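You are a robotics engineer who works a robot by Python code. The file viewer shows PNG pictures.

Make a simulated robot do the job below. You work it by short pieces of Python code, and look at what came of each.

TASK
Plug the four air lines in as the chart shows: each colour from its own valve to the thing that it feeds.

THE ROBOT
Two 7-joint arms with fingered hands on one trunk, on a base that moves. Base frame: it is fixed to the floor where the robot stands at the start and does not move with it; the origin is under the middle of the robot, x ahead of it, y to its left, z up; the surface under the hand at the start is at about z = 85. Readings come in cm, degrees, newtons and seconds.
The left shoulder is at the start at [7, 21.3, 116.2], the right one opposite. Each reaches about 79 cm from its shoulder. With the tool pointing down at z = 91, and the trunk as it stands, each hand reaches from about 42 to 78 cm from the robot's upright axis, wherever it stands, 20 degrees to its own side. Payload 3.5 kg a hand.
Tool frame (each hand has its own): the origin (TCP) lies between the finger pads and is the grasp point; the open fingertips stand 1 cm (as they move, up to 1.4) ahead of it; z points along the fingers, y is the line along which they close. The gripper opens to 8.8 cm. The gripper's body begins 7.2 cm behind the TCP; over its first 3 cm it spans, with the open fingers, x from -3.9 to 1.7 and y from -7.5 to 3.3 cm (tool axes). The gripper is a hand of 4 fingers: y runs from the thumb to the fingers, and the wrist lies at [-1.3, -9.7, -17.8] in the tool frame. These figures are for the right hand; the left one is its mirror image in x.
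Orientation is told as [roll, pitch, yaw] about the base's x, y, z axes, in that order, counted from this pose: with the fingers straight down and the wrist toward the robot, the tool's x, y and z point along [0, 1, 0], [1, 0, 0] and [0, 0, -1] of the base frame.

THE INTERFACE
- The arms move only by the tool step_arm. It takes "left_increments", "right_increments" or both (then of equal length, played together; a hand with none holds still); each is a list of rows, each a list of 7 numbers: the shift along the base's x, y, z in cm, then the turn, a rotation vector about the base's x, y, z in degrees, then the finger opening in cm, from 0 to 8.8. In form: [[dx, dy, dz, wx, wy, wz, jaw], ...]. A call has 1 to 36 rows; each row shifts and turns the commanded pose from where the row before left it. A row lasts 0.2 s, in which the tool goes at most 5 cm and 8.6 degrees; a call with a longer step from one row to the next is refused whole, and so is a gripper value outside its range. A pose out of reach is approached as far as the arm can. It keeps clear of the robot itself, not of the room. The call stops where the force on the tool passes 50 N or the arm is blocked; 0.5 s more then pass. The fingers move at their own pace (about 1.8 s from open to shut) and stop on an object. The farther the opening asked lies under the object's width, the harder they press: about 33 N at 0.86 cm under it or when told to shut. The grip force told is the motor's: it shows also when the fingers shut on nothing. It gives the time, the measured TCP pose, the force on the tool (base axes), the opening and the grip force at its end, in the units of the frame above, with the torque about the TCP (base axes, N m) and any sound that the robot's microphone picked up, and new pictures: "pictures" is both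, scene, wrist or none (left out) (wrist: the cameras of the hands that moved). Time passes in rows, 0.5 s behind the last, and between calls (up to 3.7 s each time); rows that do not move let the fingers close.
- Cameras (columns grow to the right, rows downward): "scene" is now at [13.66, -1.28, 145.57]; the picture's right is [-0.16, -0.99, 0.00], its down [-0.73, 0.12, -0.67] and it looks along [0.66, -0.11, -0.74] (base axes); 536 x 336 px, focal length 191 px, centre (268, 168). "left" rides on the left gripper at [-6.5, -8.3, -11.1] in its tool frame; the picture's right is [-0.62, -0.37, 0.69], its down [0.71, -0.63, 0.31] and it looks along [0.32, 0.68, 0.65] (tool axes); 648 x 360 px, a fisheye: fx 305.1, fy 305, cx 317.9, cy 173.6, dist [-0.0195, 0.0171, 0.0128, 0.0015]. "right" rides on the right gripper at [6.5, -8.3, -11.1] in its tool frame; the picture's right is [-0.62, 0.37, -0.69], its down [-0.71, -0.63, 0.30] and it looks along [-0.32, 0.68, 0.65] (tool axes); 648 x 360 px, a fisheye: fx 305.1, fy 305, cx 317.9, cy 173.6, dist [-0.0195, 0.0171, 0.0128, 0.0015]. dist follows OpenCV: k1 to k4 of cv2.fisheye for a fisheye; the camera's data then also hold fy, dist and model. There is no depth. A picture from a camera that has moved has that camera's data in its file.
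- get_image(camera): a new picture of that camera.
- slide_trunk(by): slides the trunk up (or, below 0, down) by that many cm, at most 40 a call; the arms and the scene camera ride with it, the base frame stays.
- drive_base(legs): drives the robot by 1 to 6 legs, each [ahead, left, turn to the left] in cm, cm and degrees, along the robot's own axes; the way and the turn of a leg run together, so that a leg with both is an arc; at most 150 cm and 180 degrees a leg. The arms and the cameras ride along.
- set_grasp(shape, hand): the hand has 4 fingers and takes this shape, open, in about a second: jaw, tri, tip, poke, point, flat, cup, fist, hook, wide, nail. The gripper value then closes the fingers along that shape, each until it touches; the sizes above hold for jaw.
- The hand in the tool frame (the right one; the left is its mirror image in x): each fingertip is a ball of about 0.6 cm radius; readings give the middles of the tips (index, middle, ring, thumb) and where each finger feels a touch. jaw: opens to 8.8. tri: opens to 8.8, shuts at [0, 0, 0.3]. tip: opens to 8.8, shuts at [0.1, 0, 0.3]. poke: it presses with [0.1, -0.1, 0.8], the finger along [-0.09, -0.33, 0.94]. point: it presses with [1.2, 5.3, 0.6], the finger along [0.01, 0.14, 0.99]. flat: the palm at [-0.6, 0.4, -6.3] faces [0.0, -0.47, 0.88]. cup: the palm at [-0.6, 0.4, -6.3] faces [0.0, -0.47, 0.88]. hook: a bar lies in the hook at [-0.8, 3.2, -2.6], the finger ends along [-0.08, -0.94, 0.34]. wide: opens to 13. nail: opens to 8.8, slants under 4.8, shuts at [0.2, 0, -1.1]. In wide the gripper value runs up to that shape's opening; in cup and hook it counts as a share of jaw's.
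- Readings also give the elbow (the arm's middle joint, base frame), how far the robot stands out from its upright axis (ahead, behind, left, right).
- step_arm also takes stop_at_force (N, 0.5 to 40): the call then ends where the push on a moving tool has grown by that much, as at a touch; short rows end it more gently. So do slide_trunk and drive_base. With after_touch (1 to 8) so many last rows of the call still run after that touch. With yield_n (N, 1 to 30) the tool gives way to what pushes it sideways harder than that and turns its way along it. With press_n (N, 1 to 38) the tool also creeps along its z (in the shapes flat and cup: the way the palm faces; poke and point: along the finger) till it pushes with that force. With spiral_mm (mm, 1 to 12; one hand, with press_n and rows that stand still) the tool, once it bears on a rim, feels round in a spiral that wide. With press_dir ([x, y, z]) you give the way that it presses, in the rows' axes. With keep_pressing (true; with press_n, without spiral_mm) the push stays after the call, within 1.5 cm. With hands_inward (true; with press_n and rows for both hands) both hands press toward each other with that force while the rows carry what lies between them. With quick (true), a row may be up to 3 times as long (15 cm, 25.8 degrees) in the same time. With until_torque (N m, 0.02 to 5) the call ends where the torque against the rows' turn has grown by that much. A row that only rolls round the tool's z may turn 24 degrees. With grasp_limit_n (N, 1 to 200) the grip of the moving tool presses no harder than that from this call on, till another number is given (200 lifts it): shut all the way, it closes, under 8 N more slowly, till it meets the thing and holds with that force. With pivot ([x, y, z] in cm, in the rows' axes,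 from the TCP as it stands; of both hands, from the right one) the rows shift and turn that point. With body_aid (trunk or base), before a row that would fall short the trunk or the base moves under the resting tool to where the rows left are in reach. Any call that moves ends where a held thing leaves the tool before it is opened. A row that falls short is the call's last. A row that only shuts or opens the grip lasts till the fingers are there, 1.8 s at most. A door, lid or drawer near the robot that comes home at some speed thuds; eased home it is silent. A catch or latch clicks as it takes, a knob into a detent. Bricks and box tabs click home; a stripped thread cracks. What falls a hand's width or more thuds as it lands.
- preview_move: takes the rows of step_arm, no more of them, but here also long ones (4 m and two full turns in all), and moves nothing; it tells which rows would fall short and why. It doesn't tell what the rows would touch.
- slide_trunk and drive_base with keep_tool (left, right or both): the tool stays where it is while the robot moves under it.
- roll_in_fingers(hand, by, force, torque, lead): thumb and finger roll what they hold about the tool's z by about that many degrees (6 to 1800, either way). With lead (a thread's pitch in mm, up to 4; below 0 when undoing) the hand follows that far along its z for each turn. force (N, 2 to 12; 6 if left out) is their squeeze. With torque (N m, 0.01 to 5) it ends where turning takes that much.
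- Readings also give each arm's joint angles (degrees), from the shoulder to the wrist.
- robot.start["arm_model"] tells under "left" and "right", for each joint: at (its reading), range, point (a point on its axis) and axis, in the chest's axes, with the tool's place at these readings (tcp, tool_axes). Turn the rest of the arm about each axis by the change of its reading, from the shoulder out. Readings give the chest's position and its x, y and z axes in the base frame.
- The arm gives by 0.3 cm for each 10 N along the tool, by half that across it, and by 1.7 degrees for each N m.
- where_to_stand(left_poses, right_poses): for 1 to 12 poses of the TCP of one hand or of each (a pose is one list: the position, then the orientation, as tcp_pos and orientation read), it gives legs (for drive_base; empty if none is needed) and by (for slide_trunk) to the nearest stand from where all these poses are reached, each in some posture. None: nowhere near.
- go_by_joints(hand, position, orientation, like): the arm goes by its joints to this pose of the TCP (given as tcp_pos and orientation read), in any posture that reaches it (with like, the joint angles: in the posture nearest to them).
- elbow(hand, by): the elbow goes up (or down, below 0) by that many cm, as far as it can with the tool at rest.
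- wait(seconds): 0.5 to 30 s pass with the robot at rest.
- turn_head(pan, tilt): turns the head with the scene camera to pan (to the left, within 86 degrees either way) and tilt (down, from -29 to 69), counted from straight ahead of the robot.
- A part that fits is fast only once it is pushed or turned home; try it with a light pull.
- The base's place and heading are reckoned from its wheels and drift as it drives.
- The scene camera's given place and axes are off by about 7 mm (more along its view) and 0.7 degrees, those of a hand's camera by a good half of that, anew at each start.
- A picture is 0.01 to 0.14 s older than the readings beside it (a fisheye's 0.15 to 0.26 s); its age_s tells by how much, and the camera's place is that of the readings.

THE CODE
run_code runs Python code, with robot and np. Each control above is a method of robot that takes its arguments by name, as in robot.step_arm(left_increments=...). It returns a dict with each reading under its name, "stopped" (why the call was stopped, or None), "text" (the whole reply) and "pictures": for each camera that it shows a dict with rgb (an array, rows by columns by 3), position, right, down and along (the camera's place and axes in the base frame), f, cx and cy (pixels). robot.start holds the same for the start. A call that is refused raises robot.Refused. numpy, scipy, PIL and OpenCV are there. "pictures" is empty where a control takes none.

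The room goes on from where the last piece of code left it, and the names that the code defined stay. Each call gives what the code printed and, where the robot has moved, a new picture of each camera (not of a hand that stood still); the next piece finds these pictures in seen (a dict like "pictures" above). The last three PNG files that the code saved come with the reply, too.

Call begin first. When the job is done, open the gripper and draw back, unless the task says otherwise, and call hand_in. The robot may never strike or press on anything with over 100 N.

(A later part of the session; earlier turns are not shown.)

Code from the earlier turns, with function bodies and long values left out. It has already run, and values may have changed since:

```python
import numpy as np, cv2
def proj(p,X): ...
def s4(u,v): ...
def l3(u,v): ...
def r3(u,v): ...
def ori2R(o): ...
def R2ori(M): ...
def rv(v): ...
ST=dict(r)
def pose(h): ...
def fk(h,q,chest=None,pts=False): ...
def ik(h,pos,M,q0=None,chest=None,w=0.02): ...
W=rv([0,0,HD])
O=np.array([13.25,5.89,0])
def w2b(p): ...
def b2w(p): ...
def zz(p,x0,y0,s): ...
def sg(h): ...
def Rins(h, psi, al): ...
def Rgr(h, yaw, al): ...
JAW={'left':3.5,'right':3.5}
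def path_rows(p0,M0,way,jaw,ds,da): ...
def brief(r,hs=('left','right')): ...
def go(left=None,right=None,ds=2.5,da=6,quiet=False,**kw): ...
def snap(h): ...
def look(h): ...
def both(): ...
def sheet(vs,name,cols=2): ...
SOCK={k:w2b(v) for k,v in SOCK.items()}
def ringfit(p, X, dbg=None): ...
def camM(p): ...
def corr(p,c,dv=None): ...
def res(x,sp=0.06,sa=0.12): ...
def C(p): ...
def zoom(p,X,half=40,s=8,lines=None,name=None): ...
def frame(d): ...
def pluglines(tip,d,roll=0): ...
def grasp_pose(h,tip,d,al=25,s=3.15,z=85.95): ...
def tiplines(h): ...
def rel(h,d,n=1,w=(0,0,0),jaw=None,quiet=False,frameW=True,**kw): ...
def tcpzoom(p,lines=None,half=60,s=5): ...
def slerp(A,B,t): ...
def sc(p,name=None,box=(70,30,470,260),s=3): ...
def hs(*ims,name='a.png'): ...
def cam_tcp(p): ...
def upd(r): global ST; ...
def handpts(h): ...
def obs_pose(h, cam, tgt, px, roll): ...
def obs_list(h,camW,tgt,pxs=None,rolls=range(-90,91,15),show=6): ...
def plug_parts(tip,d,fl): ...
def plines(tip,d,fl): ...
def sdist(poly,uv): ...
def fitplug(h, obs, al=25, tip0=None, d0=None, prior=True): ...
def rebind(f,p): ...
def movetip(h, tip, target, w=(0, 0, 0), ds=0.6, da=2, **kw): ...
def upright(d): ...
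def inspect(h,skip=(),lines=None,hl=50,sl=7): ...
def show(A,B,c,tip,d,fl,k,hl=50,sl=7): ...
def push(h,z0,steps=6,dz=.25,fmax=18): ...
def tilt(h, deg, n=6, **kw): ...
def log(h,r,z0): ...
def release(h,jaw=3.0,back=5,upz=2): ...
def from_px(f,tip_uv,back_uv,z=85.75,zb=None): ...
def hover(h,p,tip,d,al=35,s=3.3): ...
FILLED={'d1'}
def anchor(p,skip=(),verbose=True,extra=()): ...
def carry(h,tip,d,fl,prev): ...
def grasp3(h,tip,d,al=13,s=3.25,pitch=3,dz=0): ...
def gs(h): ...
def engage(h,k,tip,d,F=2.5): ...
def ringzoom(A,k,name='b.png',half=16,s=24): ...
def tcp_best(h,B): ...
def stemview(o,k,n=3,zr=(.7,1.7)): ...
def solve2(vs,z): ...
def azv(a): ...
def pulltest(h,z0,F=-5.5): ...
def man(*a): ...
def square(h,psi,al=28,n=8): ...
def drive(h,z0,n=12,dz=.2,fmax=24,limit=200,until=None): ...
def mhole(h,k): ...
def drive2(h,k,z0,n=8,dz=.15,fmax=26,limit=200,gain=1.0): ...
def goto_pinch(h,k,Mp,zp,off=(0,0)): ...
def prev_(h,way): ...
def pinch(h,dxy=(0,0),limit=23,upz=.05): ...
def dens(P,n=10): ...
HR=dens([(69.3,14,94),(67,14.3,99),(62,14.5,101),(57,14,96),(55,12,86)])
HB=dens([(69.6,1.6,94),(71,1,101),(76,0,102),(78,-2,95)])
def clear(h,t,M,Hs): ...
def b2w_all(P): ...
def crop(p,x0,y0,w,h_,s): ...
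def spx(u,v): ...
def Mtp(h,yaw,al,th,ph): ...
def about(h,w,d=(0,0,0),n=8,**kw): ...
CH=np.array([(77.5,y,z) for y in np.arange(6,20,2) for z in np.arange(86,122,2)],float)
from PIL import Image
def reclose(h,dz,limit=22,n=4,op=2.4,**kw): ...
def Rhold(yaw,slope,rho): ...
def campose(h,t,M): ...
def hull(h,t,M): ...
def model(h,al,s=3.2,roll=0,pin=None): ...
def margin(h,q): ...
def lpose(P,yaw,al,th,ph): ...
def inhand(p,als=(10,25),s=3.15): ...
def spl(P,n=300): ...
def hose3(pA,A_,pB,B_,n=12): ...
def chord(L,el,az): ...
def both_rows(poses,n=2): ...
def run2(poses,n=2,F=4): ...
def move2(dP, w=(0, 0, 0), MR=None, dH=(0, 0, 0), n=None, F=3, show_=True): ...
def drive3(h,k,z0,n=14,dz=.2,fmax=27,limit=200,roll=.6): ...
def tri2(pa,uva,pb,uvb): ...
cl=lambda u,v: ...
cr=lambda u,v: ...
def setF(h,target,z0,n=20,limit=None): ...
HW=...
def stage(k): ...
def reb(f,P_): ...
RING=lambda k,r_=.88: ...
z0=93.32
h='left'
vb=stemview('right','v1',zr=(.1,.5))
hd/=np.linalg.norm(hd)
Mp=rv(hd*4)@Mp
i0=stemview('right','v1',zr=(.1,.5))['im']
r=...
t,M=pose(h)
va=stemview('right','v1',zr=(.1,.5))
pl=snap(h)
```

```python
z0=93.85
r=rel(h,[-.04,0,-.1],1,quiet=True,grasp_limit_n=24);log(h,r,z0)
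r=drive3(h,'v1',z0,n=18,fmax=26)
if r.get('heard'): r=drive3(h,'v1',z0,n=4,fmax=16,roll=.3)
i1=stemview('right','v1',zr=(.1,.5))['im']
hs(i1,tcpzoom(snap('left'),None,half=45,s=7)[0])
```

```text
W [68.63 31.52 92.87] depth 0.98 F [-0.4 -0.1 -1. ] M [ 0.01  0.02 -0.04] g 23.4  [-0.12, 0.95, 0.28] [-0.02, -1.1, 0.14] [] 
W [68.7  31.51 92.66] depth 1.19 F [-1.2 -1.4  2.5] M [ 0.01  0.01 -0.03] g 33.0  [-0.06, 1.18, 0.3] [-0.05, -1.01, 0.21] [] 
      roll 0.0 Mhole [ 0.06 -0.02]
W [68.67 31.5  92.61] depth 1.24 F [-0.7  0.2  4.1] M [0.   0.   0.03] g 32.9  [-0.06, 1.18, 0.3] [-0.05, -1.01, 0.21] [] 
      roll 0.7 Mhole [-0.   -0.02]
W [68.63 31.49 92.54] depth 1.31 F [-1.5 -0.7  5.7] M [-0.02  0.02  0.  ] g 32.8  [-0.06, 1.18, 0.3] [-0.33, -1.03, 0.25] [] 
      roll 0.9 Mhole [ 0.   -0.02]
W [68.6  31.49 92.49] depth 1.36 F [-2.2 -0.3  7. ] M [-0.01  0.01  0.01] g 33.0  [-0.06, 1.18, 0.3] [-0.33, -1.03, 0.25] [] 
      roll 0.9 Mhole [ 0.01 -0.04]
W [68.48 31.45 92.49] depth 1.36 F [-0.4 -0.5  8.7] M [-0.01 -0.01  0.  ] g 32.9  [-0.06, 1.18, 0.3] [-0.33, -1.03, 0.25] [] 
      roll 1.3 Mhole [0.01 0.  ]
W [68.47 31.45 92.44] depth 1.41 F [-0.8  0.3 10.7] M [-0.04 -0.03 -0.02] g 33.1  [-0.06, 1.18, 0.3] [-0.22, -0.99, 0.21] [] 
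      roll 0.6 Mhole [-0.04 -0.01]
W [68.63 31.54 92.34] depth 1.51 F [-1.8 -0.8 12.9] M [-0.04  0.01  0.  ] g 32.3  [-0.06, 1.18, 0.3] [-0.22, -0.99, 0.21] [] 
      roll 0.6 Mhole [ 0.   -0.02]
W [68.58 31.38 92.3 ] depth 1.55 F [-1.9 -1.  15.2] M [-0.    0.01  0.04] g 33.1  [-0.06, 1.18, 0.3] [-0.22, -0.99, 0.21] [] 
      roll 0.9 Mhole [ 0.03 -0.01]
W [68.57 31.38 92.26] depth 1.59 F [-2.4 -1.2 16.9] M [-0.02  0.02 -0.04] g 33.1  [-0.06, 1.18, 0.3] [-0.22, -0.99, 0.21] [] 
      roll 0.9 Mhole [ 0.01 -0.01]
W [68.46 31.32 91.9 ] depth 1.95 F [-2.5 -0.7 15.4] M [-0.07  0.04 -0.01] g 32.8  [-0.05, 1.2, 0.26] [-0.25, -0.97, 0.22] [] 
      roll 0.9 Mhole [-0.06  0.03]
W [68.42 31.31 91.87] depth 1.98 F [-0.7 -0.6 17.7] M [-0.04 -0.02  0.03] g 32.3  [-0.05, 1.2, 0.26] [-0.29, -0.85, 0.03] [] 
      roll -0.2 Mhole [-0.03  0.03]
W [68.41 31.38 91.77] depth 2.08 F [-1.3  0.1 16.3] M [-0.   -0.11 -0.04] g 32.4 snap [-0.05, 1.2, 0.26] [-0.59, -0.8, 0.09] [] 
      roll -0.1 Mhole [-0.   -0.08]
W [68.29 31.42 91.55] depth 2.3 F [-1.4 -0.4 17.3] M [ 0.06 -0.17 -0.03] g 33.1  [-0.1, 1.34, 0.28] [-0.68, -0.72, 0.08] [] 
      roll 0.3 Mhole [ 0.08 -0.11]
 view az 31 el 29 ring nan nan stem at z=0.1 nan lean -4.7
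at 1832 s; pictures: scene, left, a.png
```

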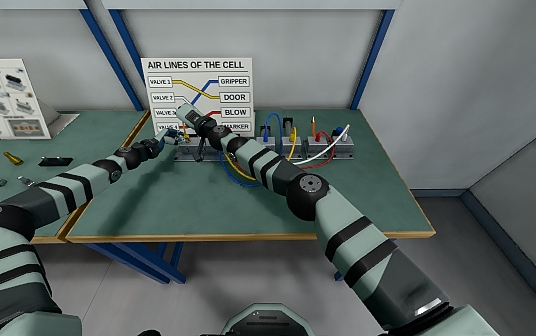

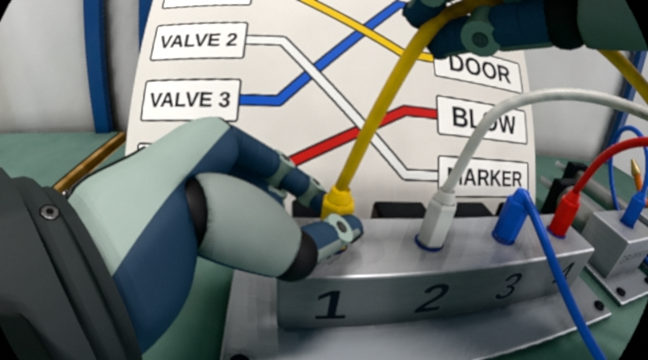

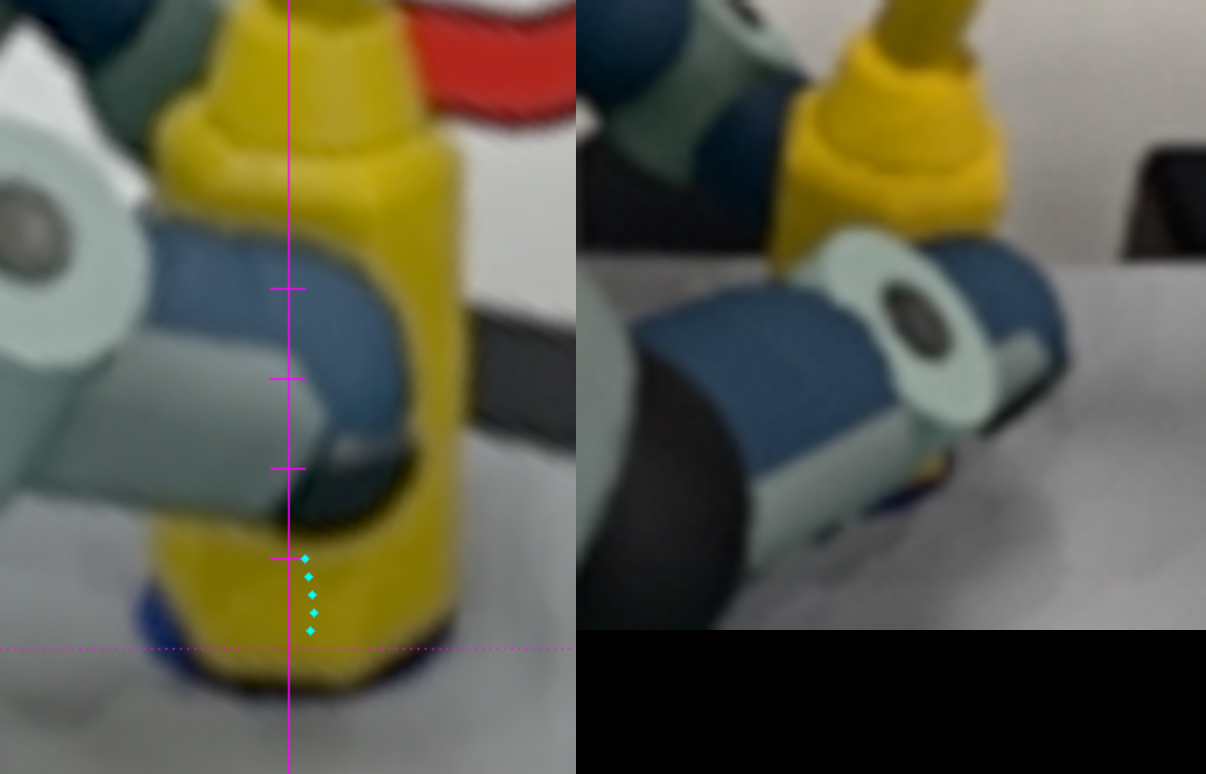

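```python
r=setF(h,-2.8,z0,limit=22)
upd(robot.wait(seconds=1));print(ST[h+'_mean force'])
i0=stemview('right','v1',zr=(.1,.5))['im']
r=setF(h,9,z0);r=setF(h,1.5,z0,limit=14)
rel(h,[0,0,0],2,quiet=True,grasp_limit_n=6)
rel(h,[0,0,0],3,jaw=2.8,quiet=True);gs(h)
t,M=pose(h);hd=M[:,2].copy();hd[2]=0;hd/=np.linalg.norm(hd)
r=rel(h,-(hd@W)*7+[0,0,3],10,stop_at_force=3)
FILLED.add('v1')
i1=stemview('right','v1',zr=(.1,.5))['im'];hs(i0,i1)
```

```text
W [68.38 31.37 92.08] depth 1.77 F [-0.7 -1.5 -1.8] M [-0.03  0.13  0.02] g 22.1  [-0.01, 1.24, 0.29] [-0.13, -0.92, 0.24] [] 
[-0.83, -0.62, -2.71]
 view az 31 el 29 ring nan nan stem at z=0.1 nan lean 12.7
W [68.24 31.45 91.82] depth 2.03 F [1.4 0.4 8.1] M [-0.01 -0.01 -0.04] g 21.7  [-0.1, 1.23, 0.32] [-0.3, -0.9, 0.12] [] 
W [68.41 31.46 91.96] depth 1.89 F [0.1 0.  1.6] M [-0.    0.01 -0.04] g 14.0  [-0.04, 1.26, 0.31] [-0.21, -0.8, 0.14] [] 
   grip 0.1 w 2.84 tips [[0.08, 2.0, 0.26], [0.01, -2.07, 0.14]] touch []
  left W [65.03 37.74 94.72] ori [-57.8, -11.8, 10.7] F [-0.1, -0.3, -0.6] M [-0.01, -0.03, 0.0] w 2.84 g 0.0
 view az 31 el 29 ring nan nan stem at z=0.1 nan lean -8.3
at 1850 s; pictures: scene, left, a.png
```

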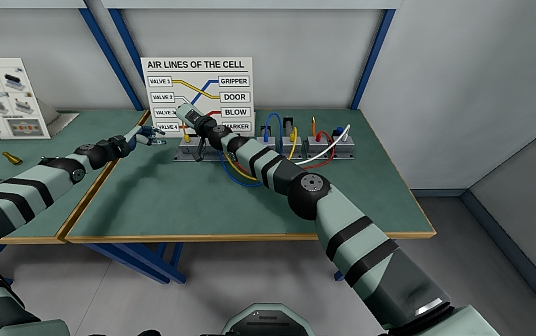

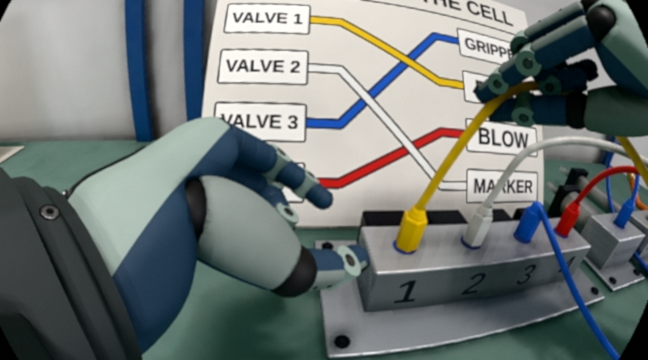

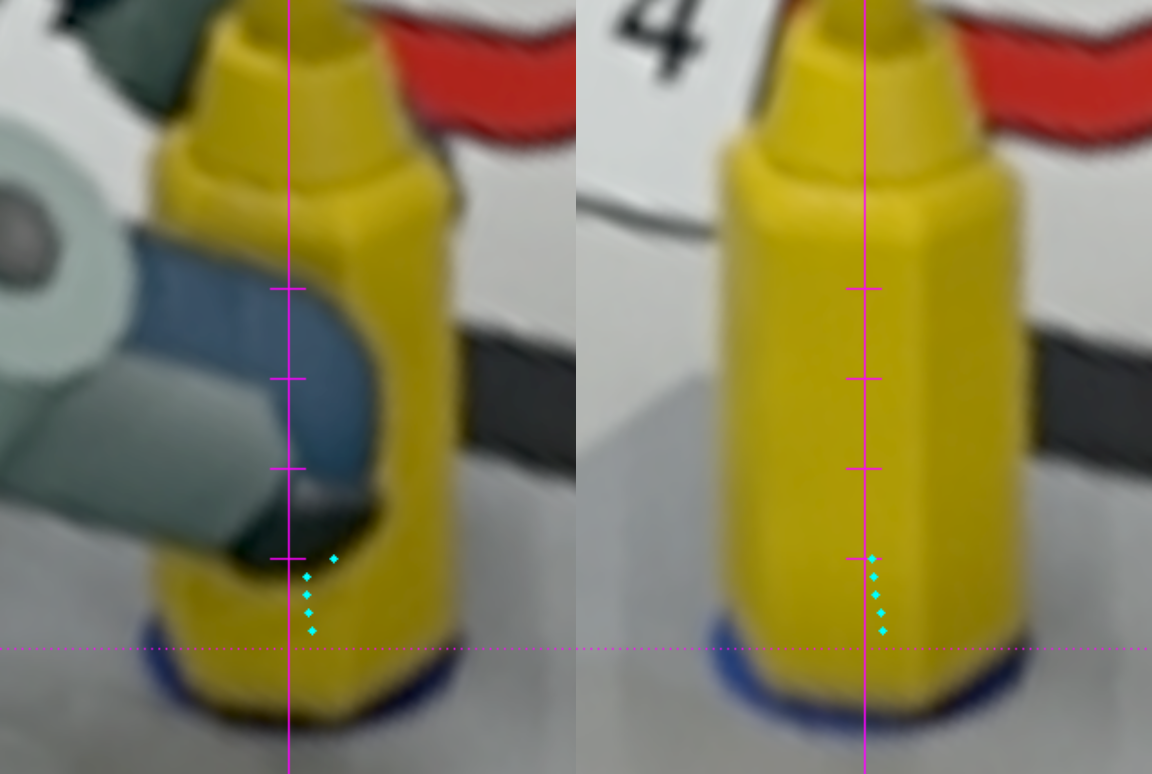

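```python
rel('left',[-3,4,4],7,quiet=True,stop_at_force=3)
for j in (1.2,2.5,4.5):
    rel('right',[0,0,0],2,jaw=j,quiet=True)
way=[(w2b([62.5,26,103.8]),Rhold(48,18,48)),(w2b([58,21.5,105]),Rhold(45,10,32)),(w2b([54,17,106.5]),Rhold(40,5,15))]
for t_,M_ in way: print(clear('right',t_,M_,[HR,HW,hull('left',*pose('left'))]))
s_=prev_('right',way);print(s_)
if s_.startswith('every'):
    go(right=way,ds=.5,da=2,stop_at_force=3)
    upd(robot.wait(seconds=1.5))
    Image.fromarray(crop(snap('left'),324,0,324,360,3)).save('a.png')
```

```text
[6.5, 6.2, 14.9]
[7.7, 8.5, 18.9]
[9.2, 10.8, 22.4]
every row is in reach
  right W [ 53.9   17.   106.65] ori [-5.1, -14.9, 32.0] F [0.2, 0.0, -0.2] M [0.04, -0.01, -0.01] w 4.44 g 0.0
at 1868 s; pictures: scene, right, left, a.png
```

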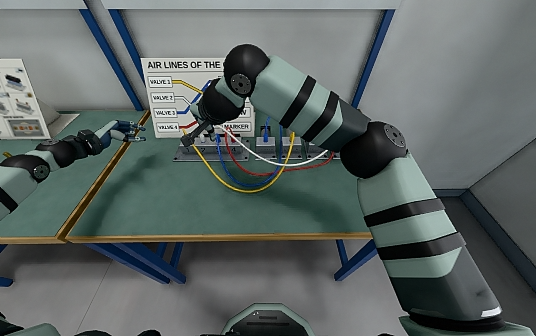

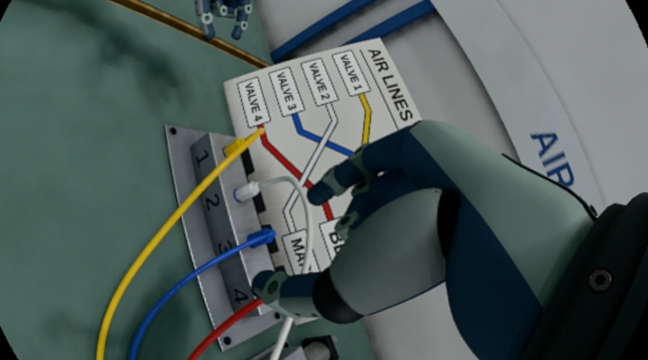

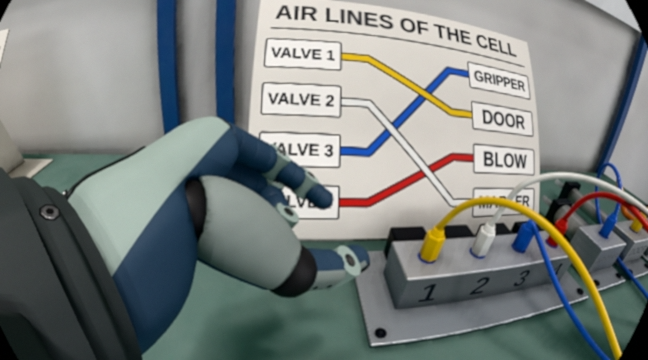

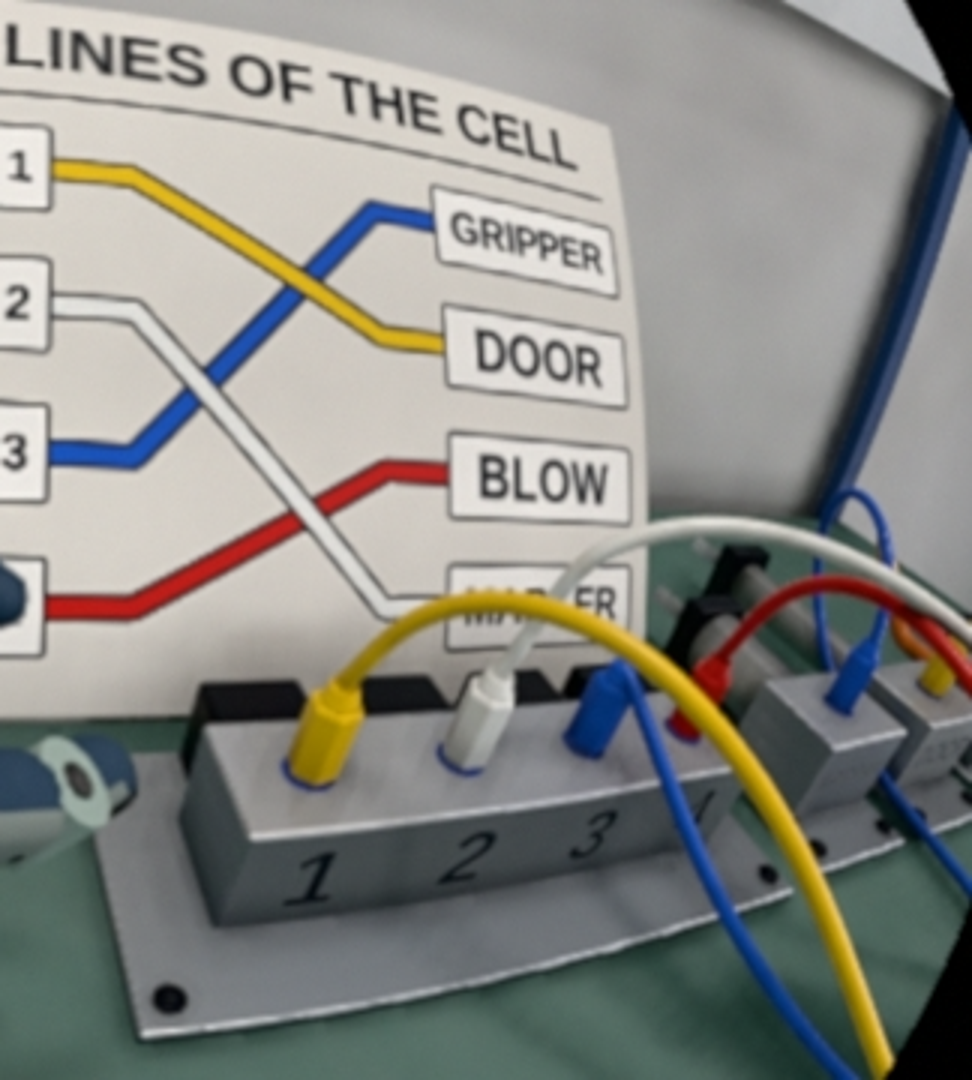

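```python
HY2=dens([(68.8,31.4,94),(66,29,98.5),(60,24,96.5),(52,17,90),(48,8,87),(52,0,91),(60,-4,97),(66,-6,99.5),(69.8,-8.3,95)])
PL=hull('left',*pose('left'));CK={}
for name,camW,tg in (('v',[42,17,97.5],['v3','v4']),('a',[43,-5,97.5],['d1','d2']),('b',[45,-23,97],['d3','d4'])):
    tgt=np.mean([SOCK[k] for k in tg],0)+[0,0,1.5];best=[]
    for px in ((150,200),(120,230),(170,150)):
        for ro in range(-90,1,15):
            t_,M_=obs_pose('right',w2b(camW),tgt,px,ro); cl_=clear('right',t_,M_,[PL,HW,HR,HY2,HB])
            if min(cl_)<4 or b2w_all(t_+handpts('right')@M_.T)[:,2].min()<92: continue
            q,e=ik('right',t_,M_)
            if e<.05: best.append((min(margin('right',q),15)+2*min(min(cl_),7),px,ro,t_,M_,cl_,q))
    best.sort(key=lambda o:-o[0])
    if best: o=best[0];CK[name]=(o[3],o[4]);print(name,o[1],o[2],b2w(o[3]).round(1),o[5],o[6].round())
    else: print(name,'none')
```

```text
v (120, 230) -90 [ 56.2  16.7 103.3] [21.0, 7.3, 5.2, 9.9, 20.5] [ 103.   -5.   73.   93.   15.   79. -101.]
a (120, 230) -60 [ 57.2  -8.7 102.1] [47.0, 7.1, 21.8, 6.8, 15.8] [130.   8.  33. 123.  44.  90.  -3.]
b (150, 200) -45 [ 58.9 -29.6  98.3] [63.6, 7.9, 36.6, 22.6, 31.6] [  91.   71.   58.  118.  -48.   40. -114.]
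at 1868 s; pictures: none, as the robot has not moved
```

```python
def seat(o,ks,n=5,sc=110):
    upd(robot.wait(seconds=.5))
    ps=[snap(o) for _ in range(n)]; p=dict(ps[-1]); p['rgb']=np.mean([q['rgb'] for q in ps],0).round().astype(np.uint8); A=C(p); out=[]
    for k in ks:
        X=SOCK[k]; v=X-A['position']; el=np.degrees(np.arcsin(-v[2]/np.linalg.norm(v))); print(k,'el',round(el),'dist',round(np.linalg.norm(v))); v[2]=0; v/=np.linalg.norm(v); u=np.cross(v,[0,0,1.])
        us=np.arange(-1.8,1.8,1/sc); zs=np.arange(4.4,-1.6,-1/sc)
        G=X+us[None,:,None]*u+zs[:,None,None]*np.array([0,0,1.]); uv=proj(A,G.reshape(-1,3)).reshape(len(zs),len(us),2).astype(np.float32)
        im=cv2.remap(A['rgb'],uv[...,0],uv[...,1],cv2.INTER_CUBIC); im=(255*(im/255.)**.7).astype(np.uint8).copy()
        for z in (0,1,2,3,4): im[int((4.4-z)*sc),:25]=[255,0,255]
        cv2.putText(im,k,(30,25),cv2.FONT_HERSHEY_SIMPLEX,.8,(255,0,255),2); out.append(im)
    return out,p
JAW['right']=3.0
t0,M0=pose('right');t1,M1=CK['v']
way=[(w2b([53,15,108]),slerp(M0,M1,.6)),(t1+[0,0,2],M1),(t1,M1)]
for a_,b_ in zip([(t0,M0)]+way[:-1],way):
    print([min(clear('right',a_[0]+(b_[0]-a_[0])*k,slerp(a_[1],b_[1],k),[HW,HR,HY2])) for k in (.3,.6,1)],end=' ')
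s_=prev_('right',way);print(s_)
if s_.startswith('every'):
    go(right=way,ds=1,da=4,stop_at_force=3)
    ims,p=seat('right',['v1','v2','v3','v4']);hs(*ims)
```

```text
[9.6, 9.9, 10.4] [9.2, 8.1, 6.6] [6.2, 5.7, 5.2] every row is in reach
  right W [ 56.28  16.73 103.14] ori [-64.1, -37.6, 54.7] F [0.6, 0.1, 0.3] M [0.03, -0.02, 0.0] w 3.07 g 0.0
v1 el 15 dist 31
v2 el 16 dist 28
v3 el 17 dist 27
v4 el 17 dist 28
at 1873 s; pictures: scene, right, a.png
```

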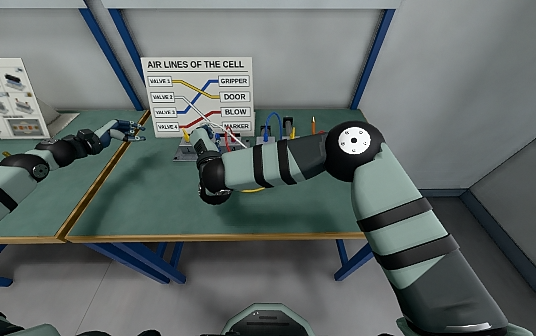

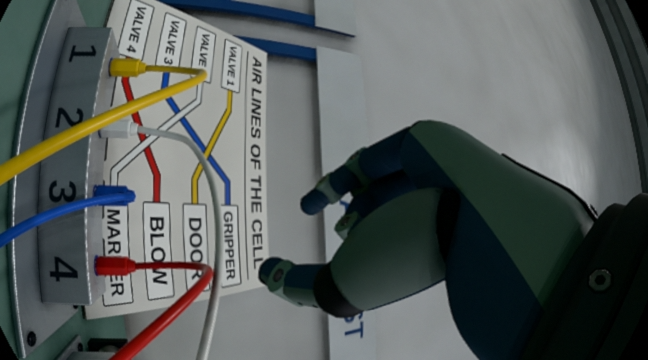

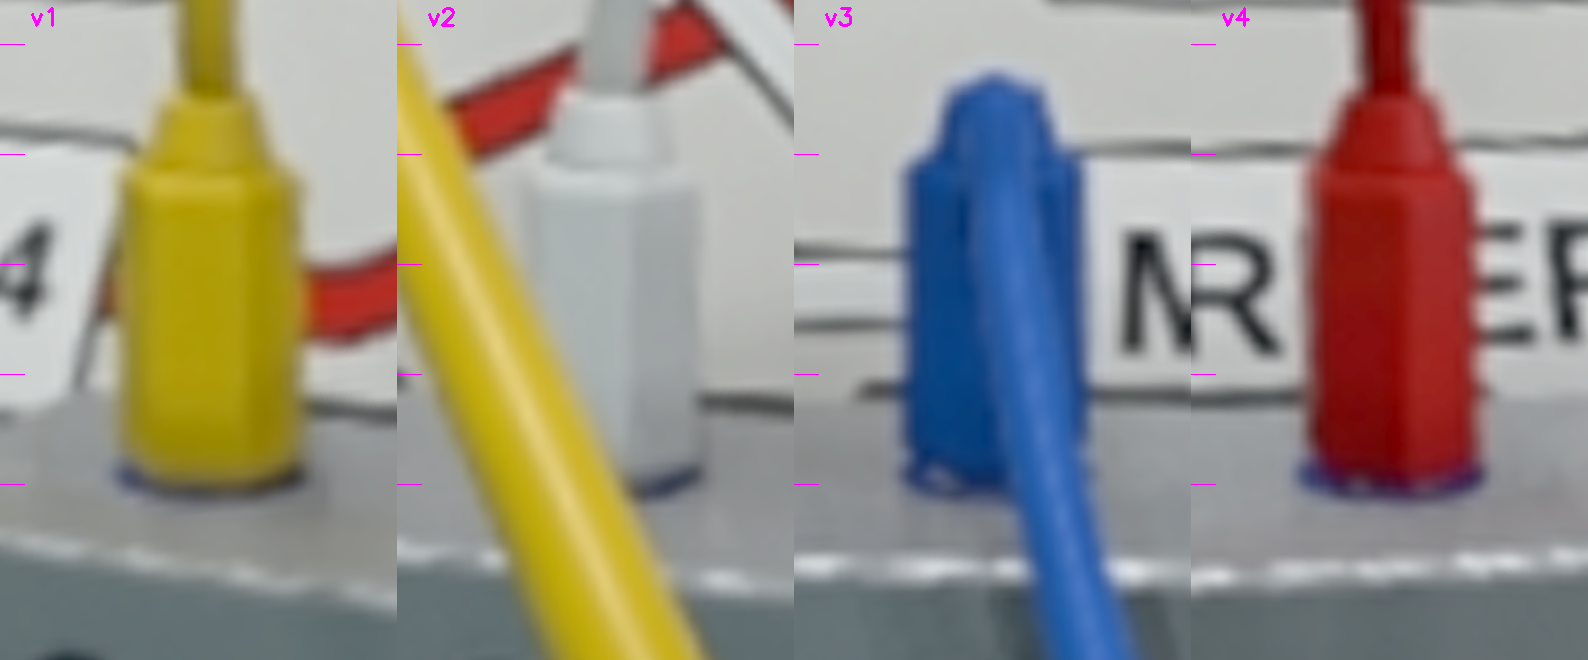

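```python
def hop(h,t1,M1,up=6):
    t0,M0=pose(h); way=[(t0+W@[-2,0,up],slerp(M0,M1,.1)),(t1+W@[-2,0,up],slerp(M0,M1,.9)),(t1,M1)]
    for a_,b_ in zip([(t0,M0)]+way[:-1],way):
        print([min(clear(h,a_[0]+(b_[0]-a_[0])*k,slerp(a_[1],b_[1],k),[HW,HR,HY2,HB])) for k in (.3,.6,1)],end=' ')
    s_=prev_(h,way);print(s_)
    if s_.startswith('every'): return go(**{h:way},ds=1.5,da=4,stop_at_force=3)
r=hop('right',*CK['a'])
if r is not None:
    ims,p=seat('right',['d1','d2','d3','d4']);hs(*ims)
```

```text
[6.7, 8.3, 10.5] [11.4, 11.7, 11.9] [10.3, 8.8, 6.8] every row is in reach
  right W [ 57.2   -8.43 102.22] ori [-35.2, -60.4, 29.3] F [-0.4, -0.1, 0.0] M [0.01, -0.01, -0.01] w 3.07 g 0.0
d1 el 17 dist 28
d2 el 17 dist 27
d3 el 15 dist 31
d4 el 13 dist 36
at 1889 s; pictures: scene, right, a.png
```

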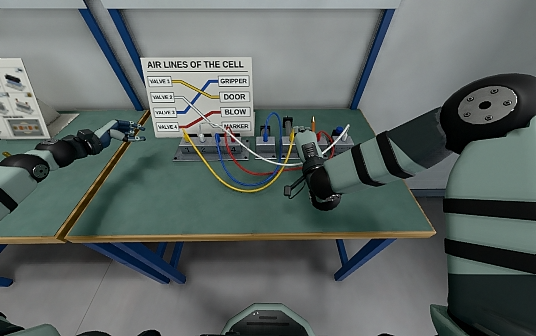

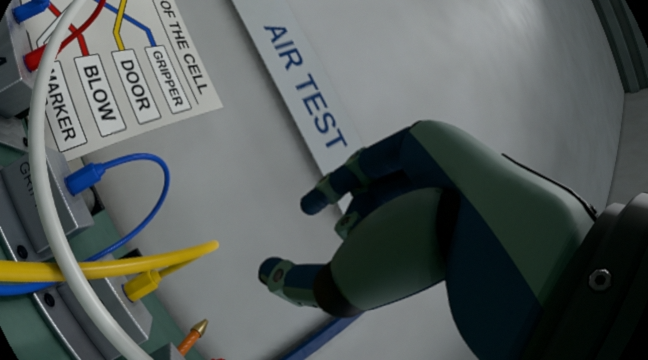

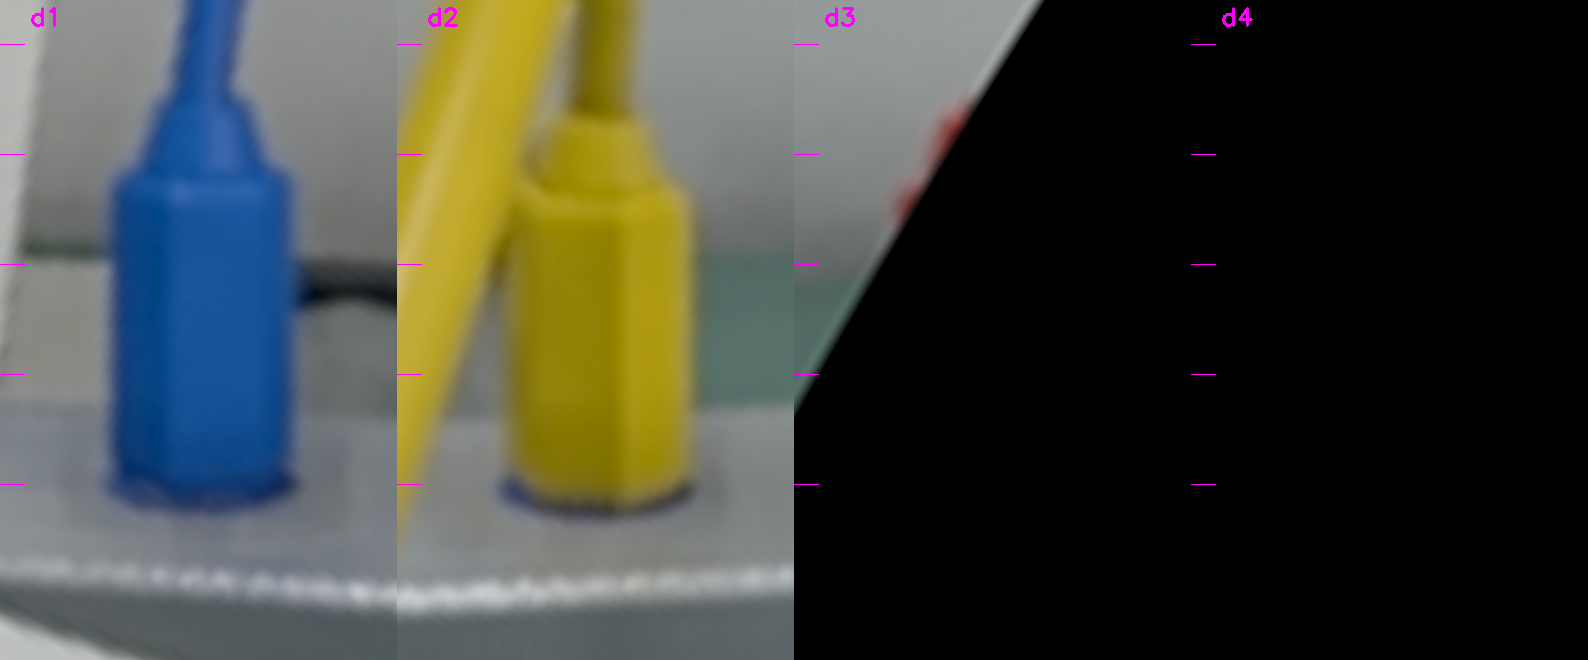

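```python
r=hop('right',*CK['b'],up=4)
if r is not None:
    ims,p=seat('right',['d2','d3','d4']);hs(*ims)
    Image.fromarray(crop(p,0,0,324,360,3)).save('b.png')
```

```text
[7.8, 8.9, 10.4] [9.7, 8.1, 9.8] [9.0, 8.4, 7.9] every row is in reach
  right W [ 58.73 -29.79  98.4 ] ori [-1.1, -58.8, -9.0] F [0.6, 0.3, -0.2] M [0.0, -0.02, 0.01] w 3.07 g 0.1
d2 el 14 dist 29
d3 el 16 dist 26
d4 el 16 dist 26
at 1902 s; pictures: scene, right, a.png, b.png
```

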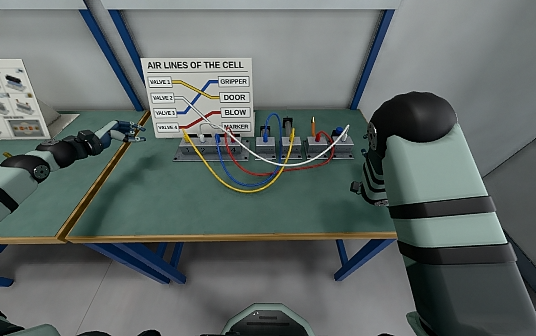

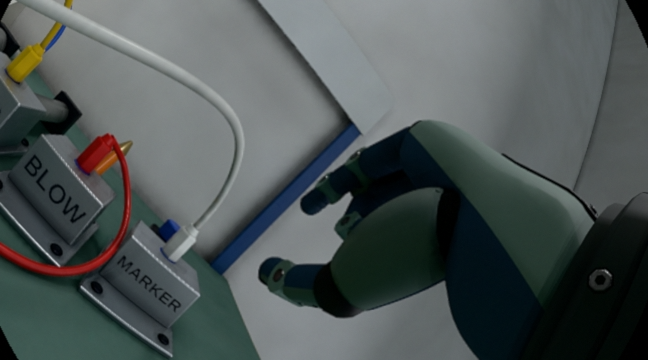

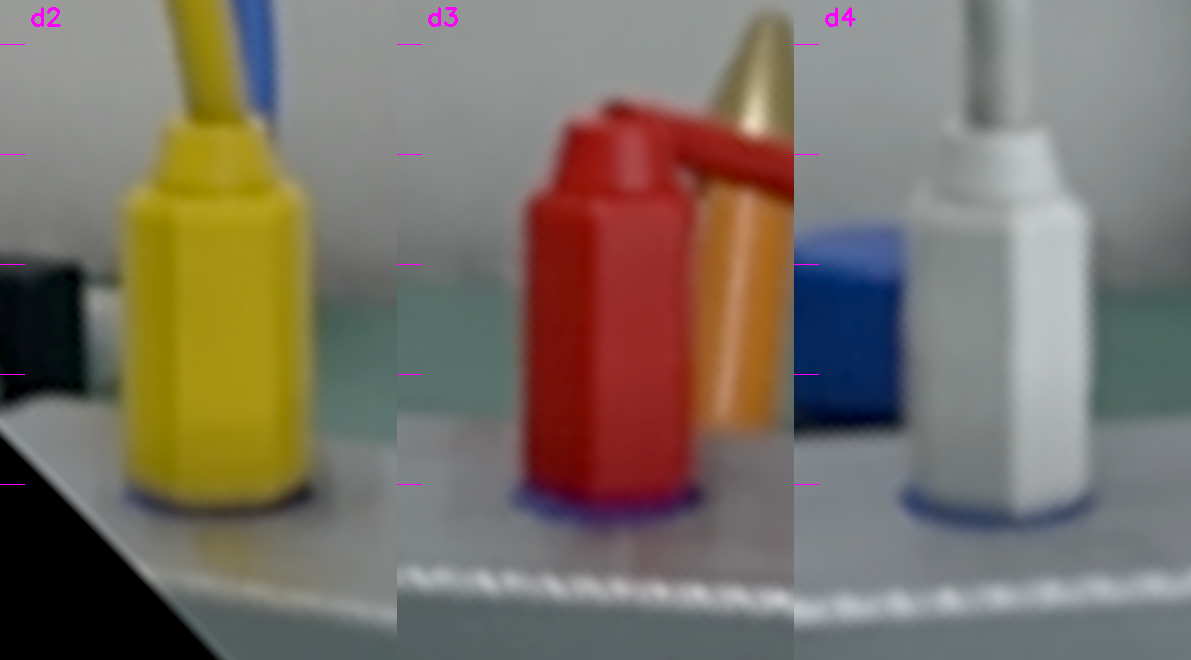

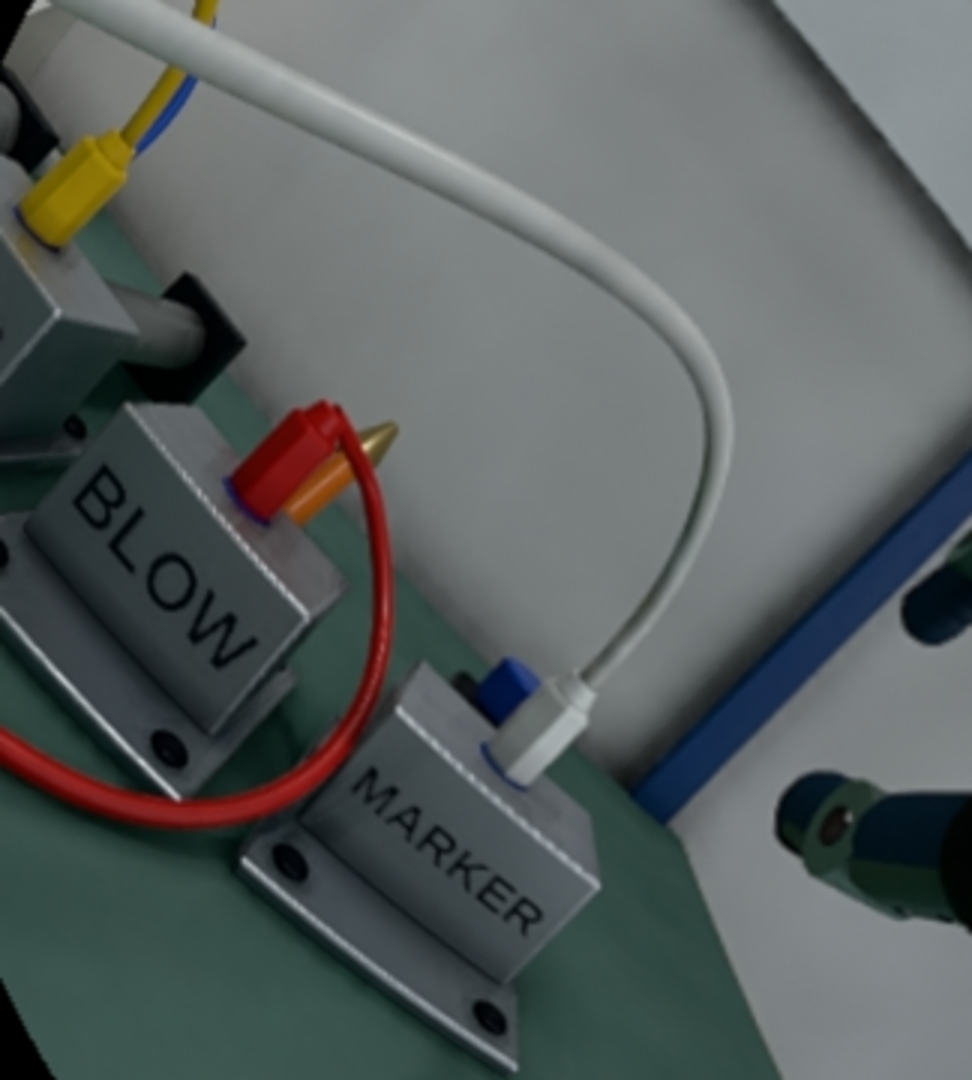

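```python
from PIL import Image
for c in ['scene','left','right']:
    r=robot.get_image(camera=c)
    Image.fromarray(r['pictures'][c]['rgb']).resize((r['pictures'][c]['rgb'].shape[1]*2,r['pictures'][c]['rgb'].shape[0]*2),Image.LANCZOS).save(f'/tmp/now_{c}.png')
```

```text
at 1902 s; pictures: now_scene.png, now_left.png, now_right.png
```

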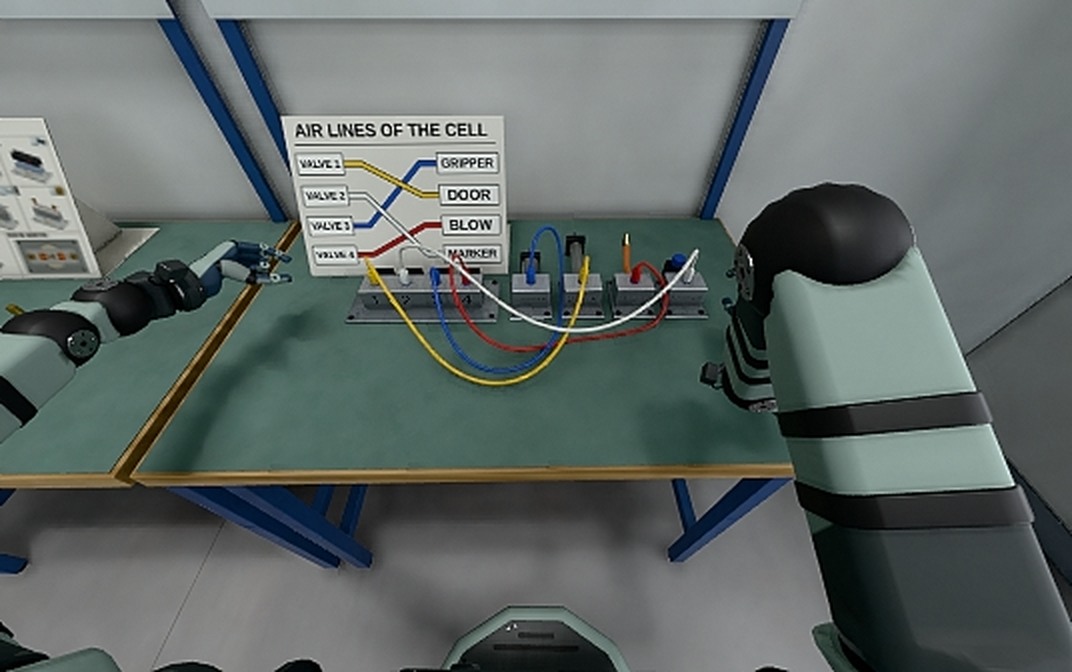

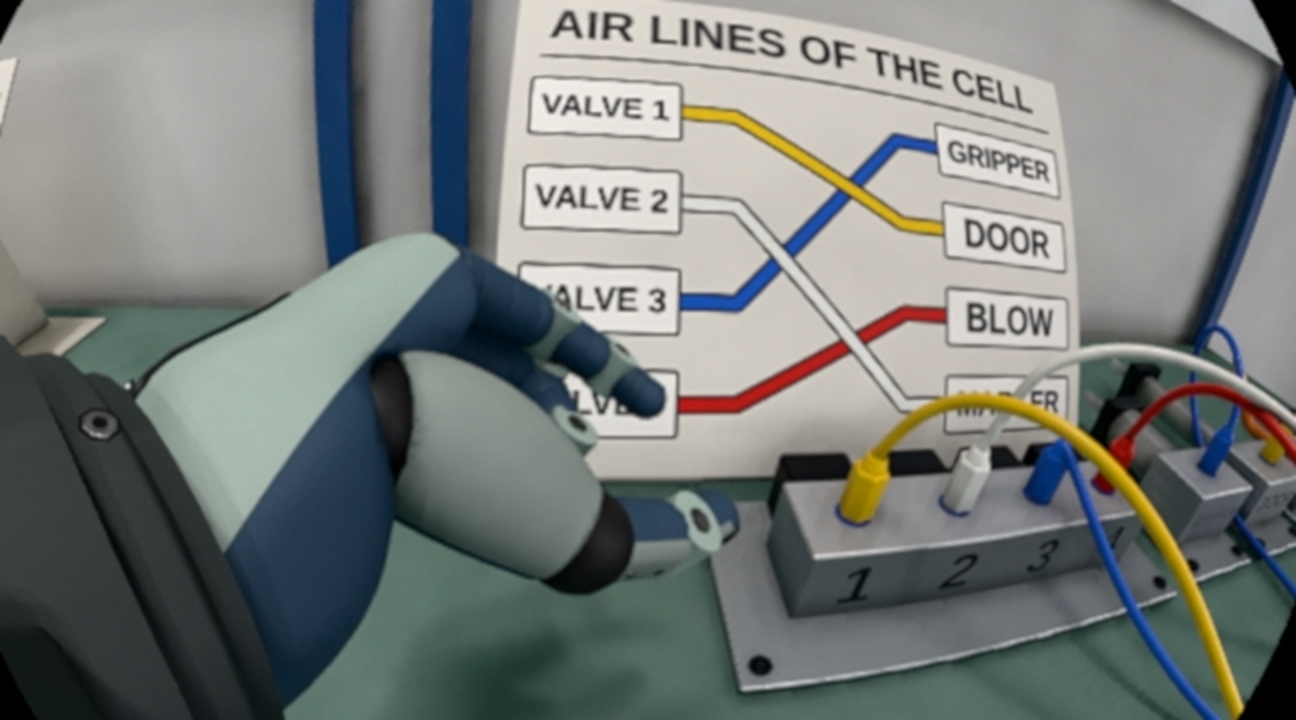

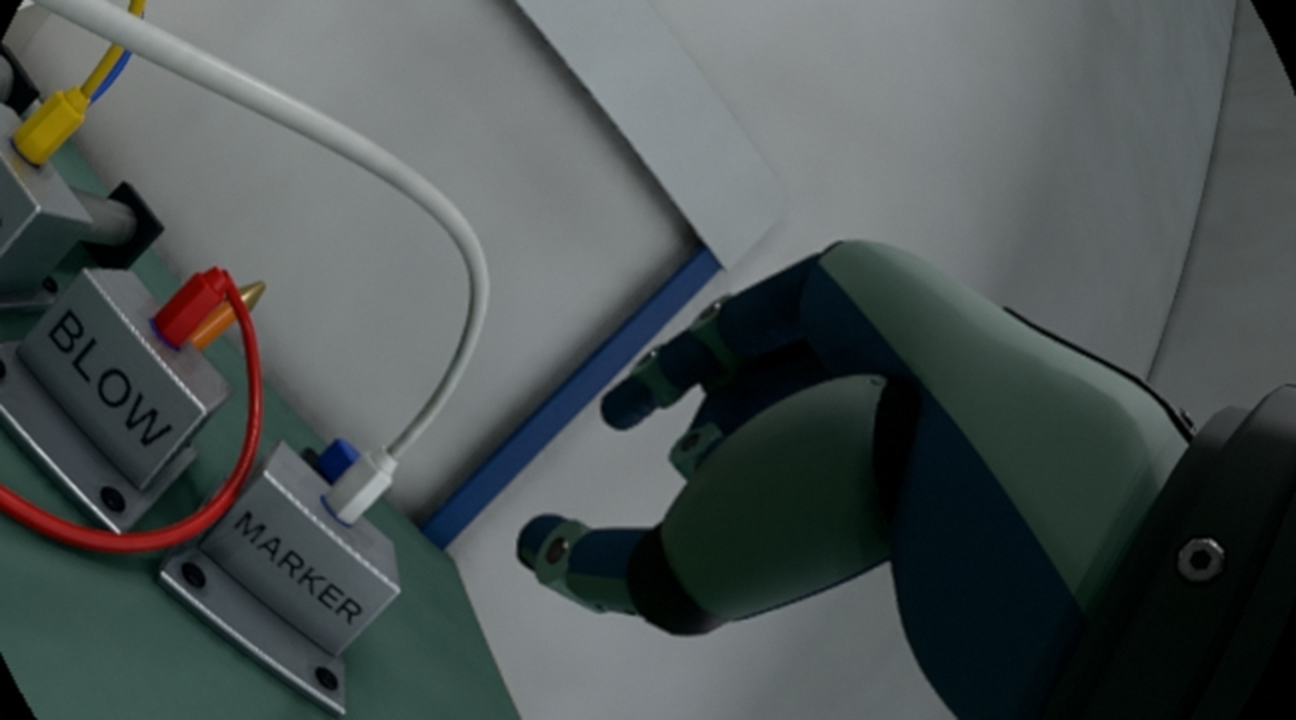

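```python
np.set_printoptions(precision=1,suppress=True,linewidth=170)
for n_,H in (('HW',HW),('HR',HR),('HY2',HY2),('HB',HB)):
    H=np.array(H); m=(H[:,1]>5); print(n_,len(H)); print(H[m][::max(1,m.sum()//12)])
print(handpts('left'))
print(CH if len(CH)<20 else CH.shape)
print(ST['left_joint angles'],ST['right_joint angles'])
print(robot.wait(seconds=.5)['text'])
```

```text
HW 80
[[ 69.   25.5  94. ]
 [ 68.8  25.   95.7]
 [ 68.5  24.5  97.3]
 [ 68.3  24.   99. ]
 [ 67.8  22.9  99.6]
 [ 67.   21.2 100.4]
 [ 66.3  19.6 101.2]
 [ 65.7  18.4 101.4]
 [ 64.9  16.8 101.1]
 [ 64.1  15.1 100.9]
 [ 63.5  14.  100.7]
 [ 62.   11.3  98.6]
 [ 60.5   8.7  96.6]
 [ 59.    6.   94.5]]
HR 40
[[ 69.3  14.   94. ]
 [ 68.5  14.1  95.7]
 [ 67.8  14.2  97.3]
 [ 67.   14.3  99. ]
 [ 65.9  14.3  99.4]
 [ 64.2  14.4 100.1]
 [ 62.6  14.5 100.8]
 [ 61.4  14.4 100.4]
 [ 59.8  14.3  98.8]
 [ 58.1  14.1  97.1]
 [ 57.   14.   96. ]
 [ 56.3  13.3  92.7]
 [ 55.7  12.7  89.3]
 [ 55.   12.   86. ]]
HY2 80
[[68.8 31.4 94. ]
 [67.9 30.6 95.5]
 [66.9 29.8 97. ]
 [66.  29.  98.5]
 [64.7 27.9 98.1]
 [62.7 26.2 97.4]
 [60.7 24.6 96.7]
 [59.1 23.2 95.8]
 [56.4 20.9 93.6]
 [53.8 18.6 91.4]
 [52.  17.  90. ]
 [50.7 14.  89. ]
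 [49.3 11.  88. ]
 [48.   8.  87. ]
 [48.9  6.2 87.9]]
HB 30
[]
[[ -0.    0.    0.9]
 [ -0.    3.    0. ]
 [ -0.   -3.    0. ]
 [ -2.    4.   -4. ]
 [  3.9   4.   -4. ]
 [ -2.    3.3  -9. ]
 [  3.9   3.3  -9. ]
 [ -1.7  -7.5  -9. ]
 [  3.9  -7.5  -9. ]
 [ -0.   -5.   -5. ]
 [ -8.   -8.3 -11.1]
 [ -6.5 -10.5 -12. ]
 [ -6.5  -6.5 -10. ]
 [ -6.5  -8.3 -14. ]
 [  5.5  -9.7 -17.8]
 [ -3.   -9.7 -17.8]
 [  1.3 -14.  -17. ]
 [  1.3  -5.5 -20. ]]
(126, 3)
[106.3, 75.3, 63.1, 76.3, 5.8, -24.9, -30.6] [123.8, -8.4, -15.6, 119.0, 46.6, 89.8, 63.9]
time: 1903.0
left_tcp_pos: [81.26, 36.54, 98.85]
left_orientation: [-57.8, -11.8, 10.7]
left_force: [1.0, 1.1, -0.7]
left_mean force: [0.05, -0.16, -0.22]
left_moment: [-0.02, 0.01, 0.01]
left_width: 2.84
left_grip_force: 0.1
left_shape: tip
left_fingertips: [[0.08, 2.0, 0.26], [0.63, -0.27, -3.93], [2.11, -0.65, -4.59], [0.01, -2.07, 0.14]]
left_joint angles: [106.3, 75.3, 63.1, 76.3, 5.8, -24.9, -30.6]
left_elbow: [37.77, 51.3, 110.81]
right_tcp_pos: [66.27, -33.18, 98.38]
right_orientation: [-1.1, -58.8, -9.0]
right_force: [0.2, -0.7, 0.8]
right_mean force: [-0.06, 0.25, 0.31]
right_moment: [0.03, -0.02, -0.03]
right_width: 3.07
right_grip_force: 0.2
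right_shape: tip
right_fingertips: [[0.02, 2.12, 0.38], [-0.75, -0.25, -3.94], [-2.08, -0.57, -4.68], [0.07, -2.2, 0.09]]
right_joint angles: [123.8, -8.4, -15.6, 119.0, 46.6, 89.8, 63.9]
right_elbow: [42.83, -17.42, 123.08]
trunk travel left (down, up): [-65.5, 18.5]
robot x, y, heading: [13.24, 5.88, -9.6]
stands out: [65.0, 26.5, 57.6, 35.6]
chest position: [13.59, 6.04, 109.28]
chest axes: [[0.9862, -0.1654, -0.0031], [0.1654, 0.9862, -0.0014], [0.0033, 0.0009, 1.0]]
head pan, tilt: [0.1, 48.0]
at 1903 s; pictures: scene
```

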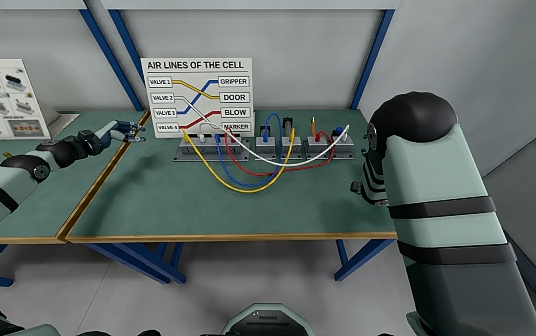

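```python
r=upd(robot.set_grasp(shape='point',hand='left')); print(r['left_fingertips'],r['left_width'],r['left_force'])
pl=look('left'); ps=snap('scene')
def ov(p,sc=2,box=None):
    A=C(p); im=cv2.resize(A['rgb'],None,fx=sc,fy=sc,interpolation=cv2.INTER_CUBIC).copy()
    for H,col in ((HW,(255,0,255)),(HR,(0,255,255)),(HY2,(0,255,0)),(HB,(255,128,0))):
        uv=proj(A,np.array([w2b(x) for x in H]))
        for u,v in uv: cv2.circle(im,(int((u+.5)*sc),int((v+.5)*sc)),2,col,-1)
    if box: im=im[box[1]*sc:box[3]*sc,box[0]*sc:box[2]*sc]
    return im
Image.fromarray(ov(pl)).save('/tmp/a.png'); Image.fromarray(ov(ps,5,(150,90,380,210))).save('/tmp/b.png')
print(CH.min(0),CH.max(0)); print(CH[::10]); print(O,W)
```

```text
[[-1.24, 5.52, -0.13], [0.84, -0.63, -4.42], [2.06, -0.82, -4.63], [-1.58, 2.69, -2.3]] 0.02 [0.0, 0.2, 0.1]
[77.5  6.  86. ] [ 77.5  18.  120. ]
[[ 77.5   6.   86. ]
 [ 77.5   6.  106. ]
 [ 77.5   8.   90. ]
 [ 77.5   8.  110. ]
 [ 77.5  10.   94. ]
 [ 77.5  10.  114. ]
 [ 77.5  12.   98. ]
 [ 77.5  12.  118. ]
 [ 77.5  14.  102. ]
 [ 77.5  16.   86. ]
 [ 77.5  16.  106. ]
 [ 77.5  18.   90. ]
 [ 77.5  18.  110. ]]
[13.2  5.9  0. ] [[ 1.   0.2  0. ]
 [-0.2  1.  -0. ]
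 [-0.   0.   1. ]]
at 1905 s; pictures: scene, left, a.png, b.png
```

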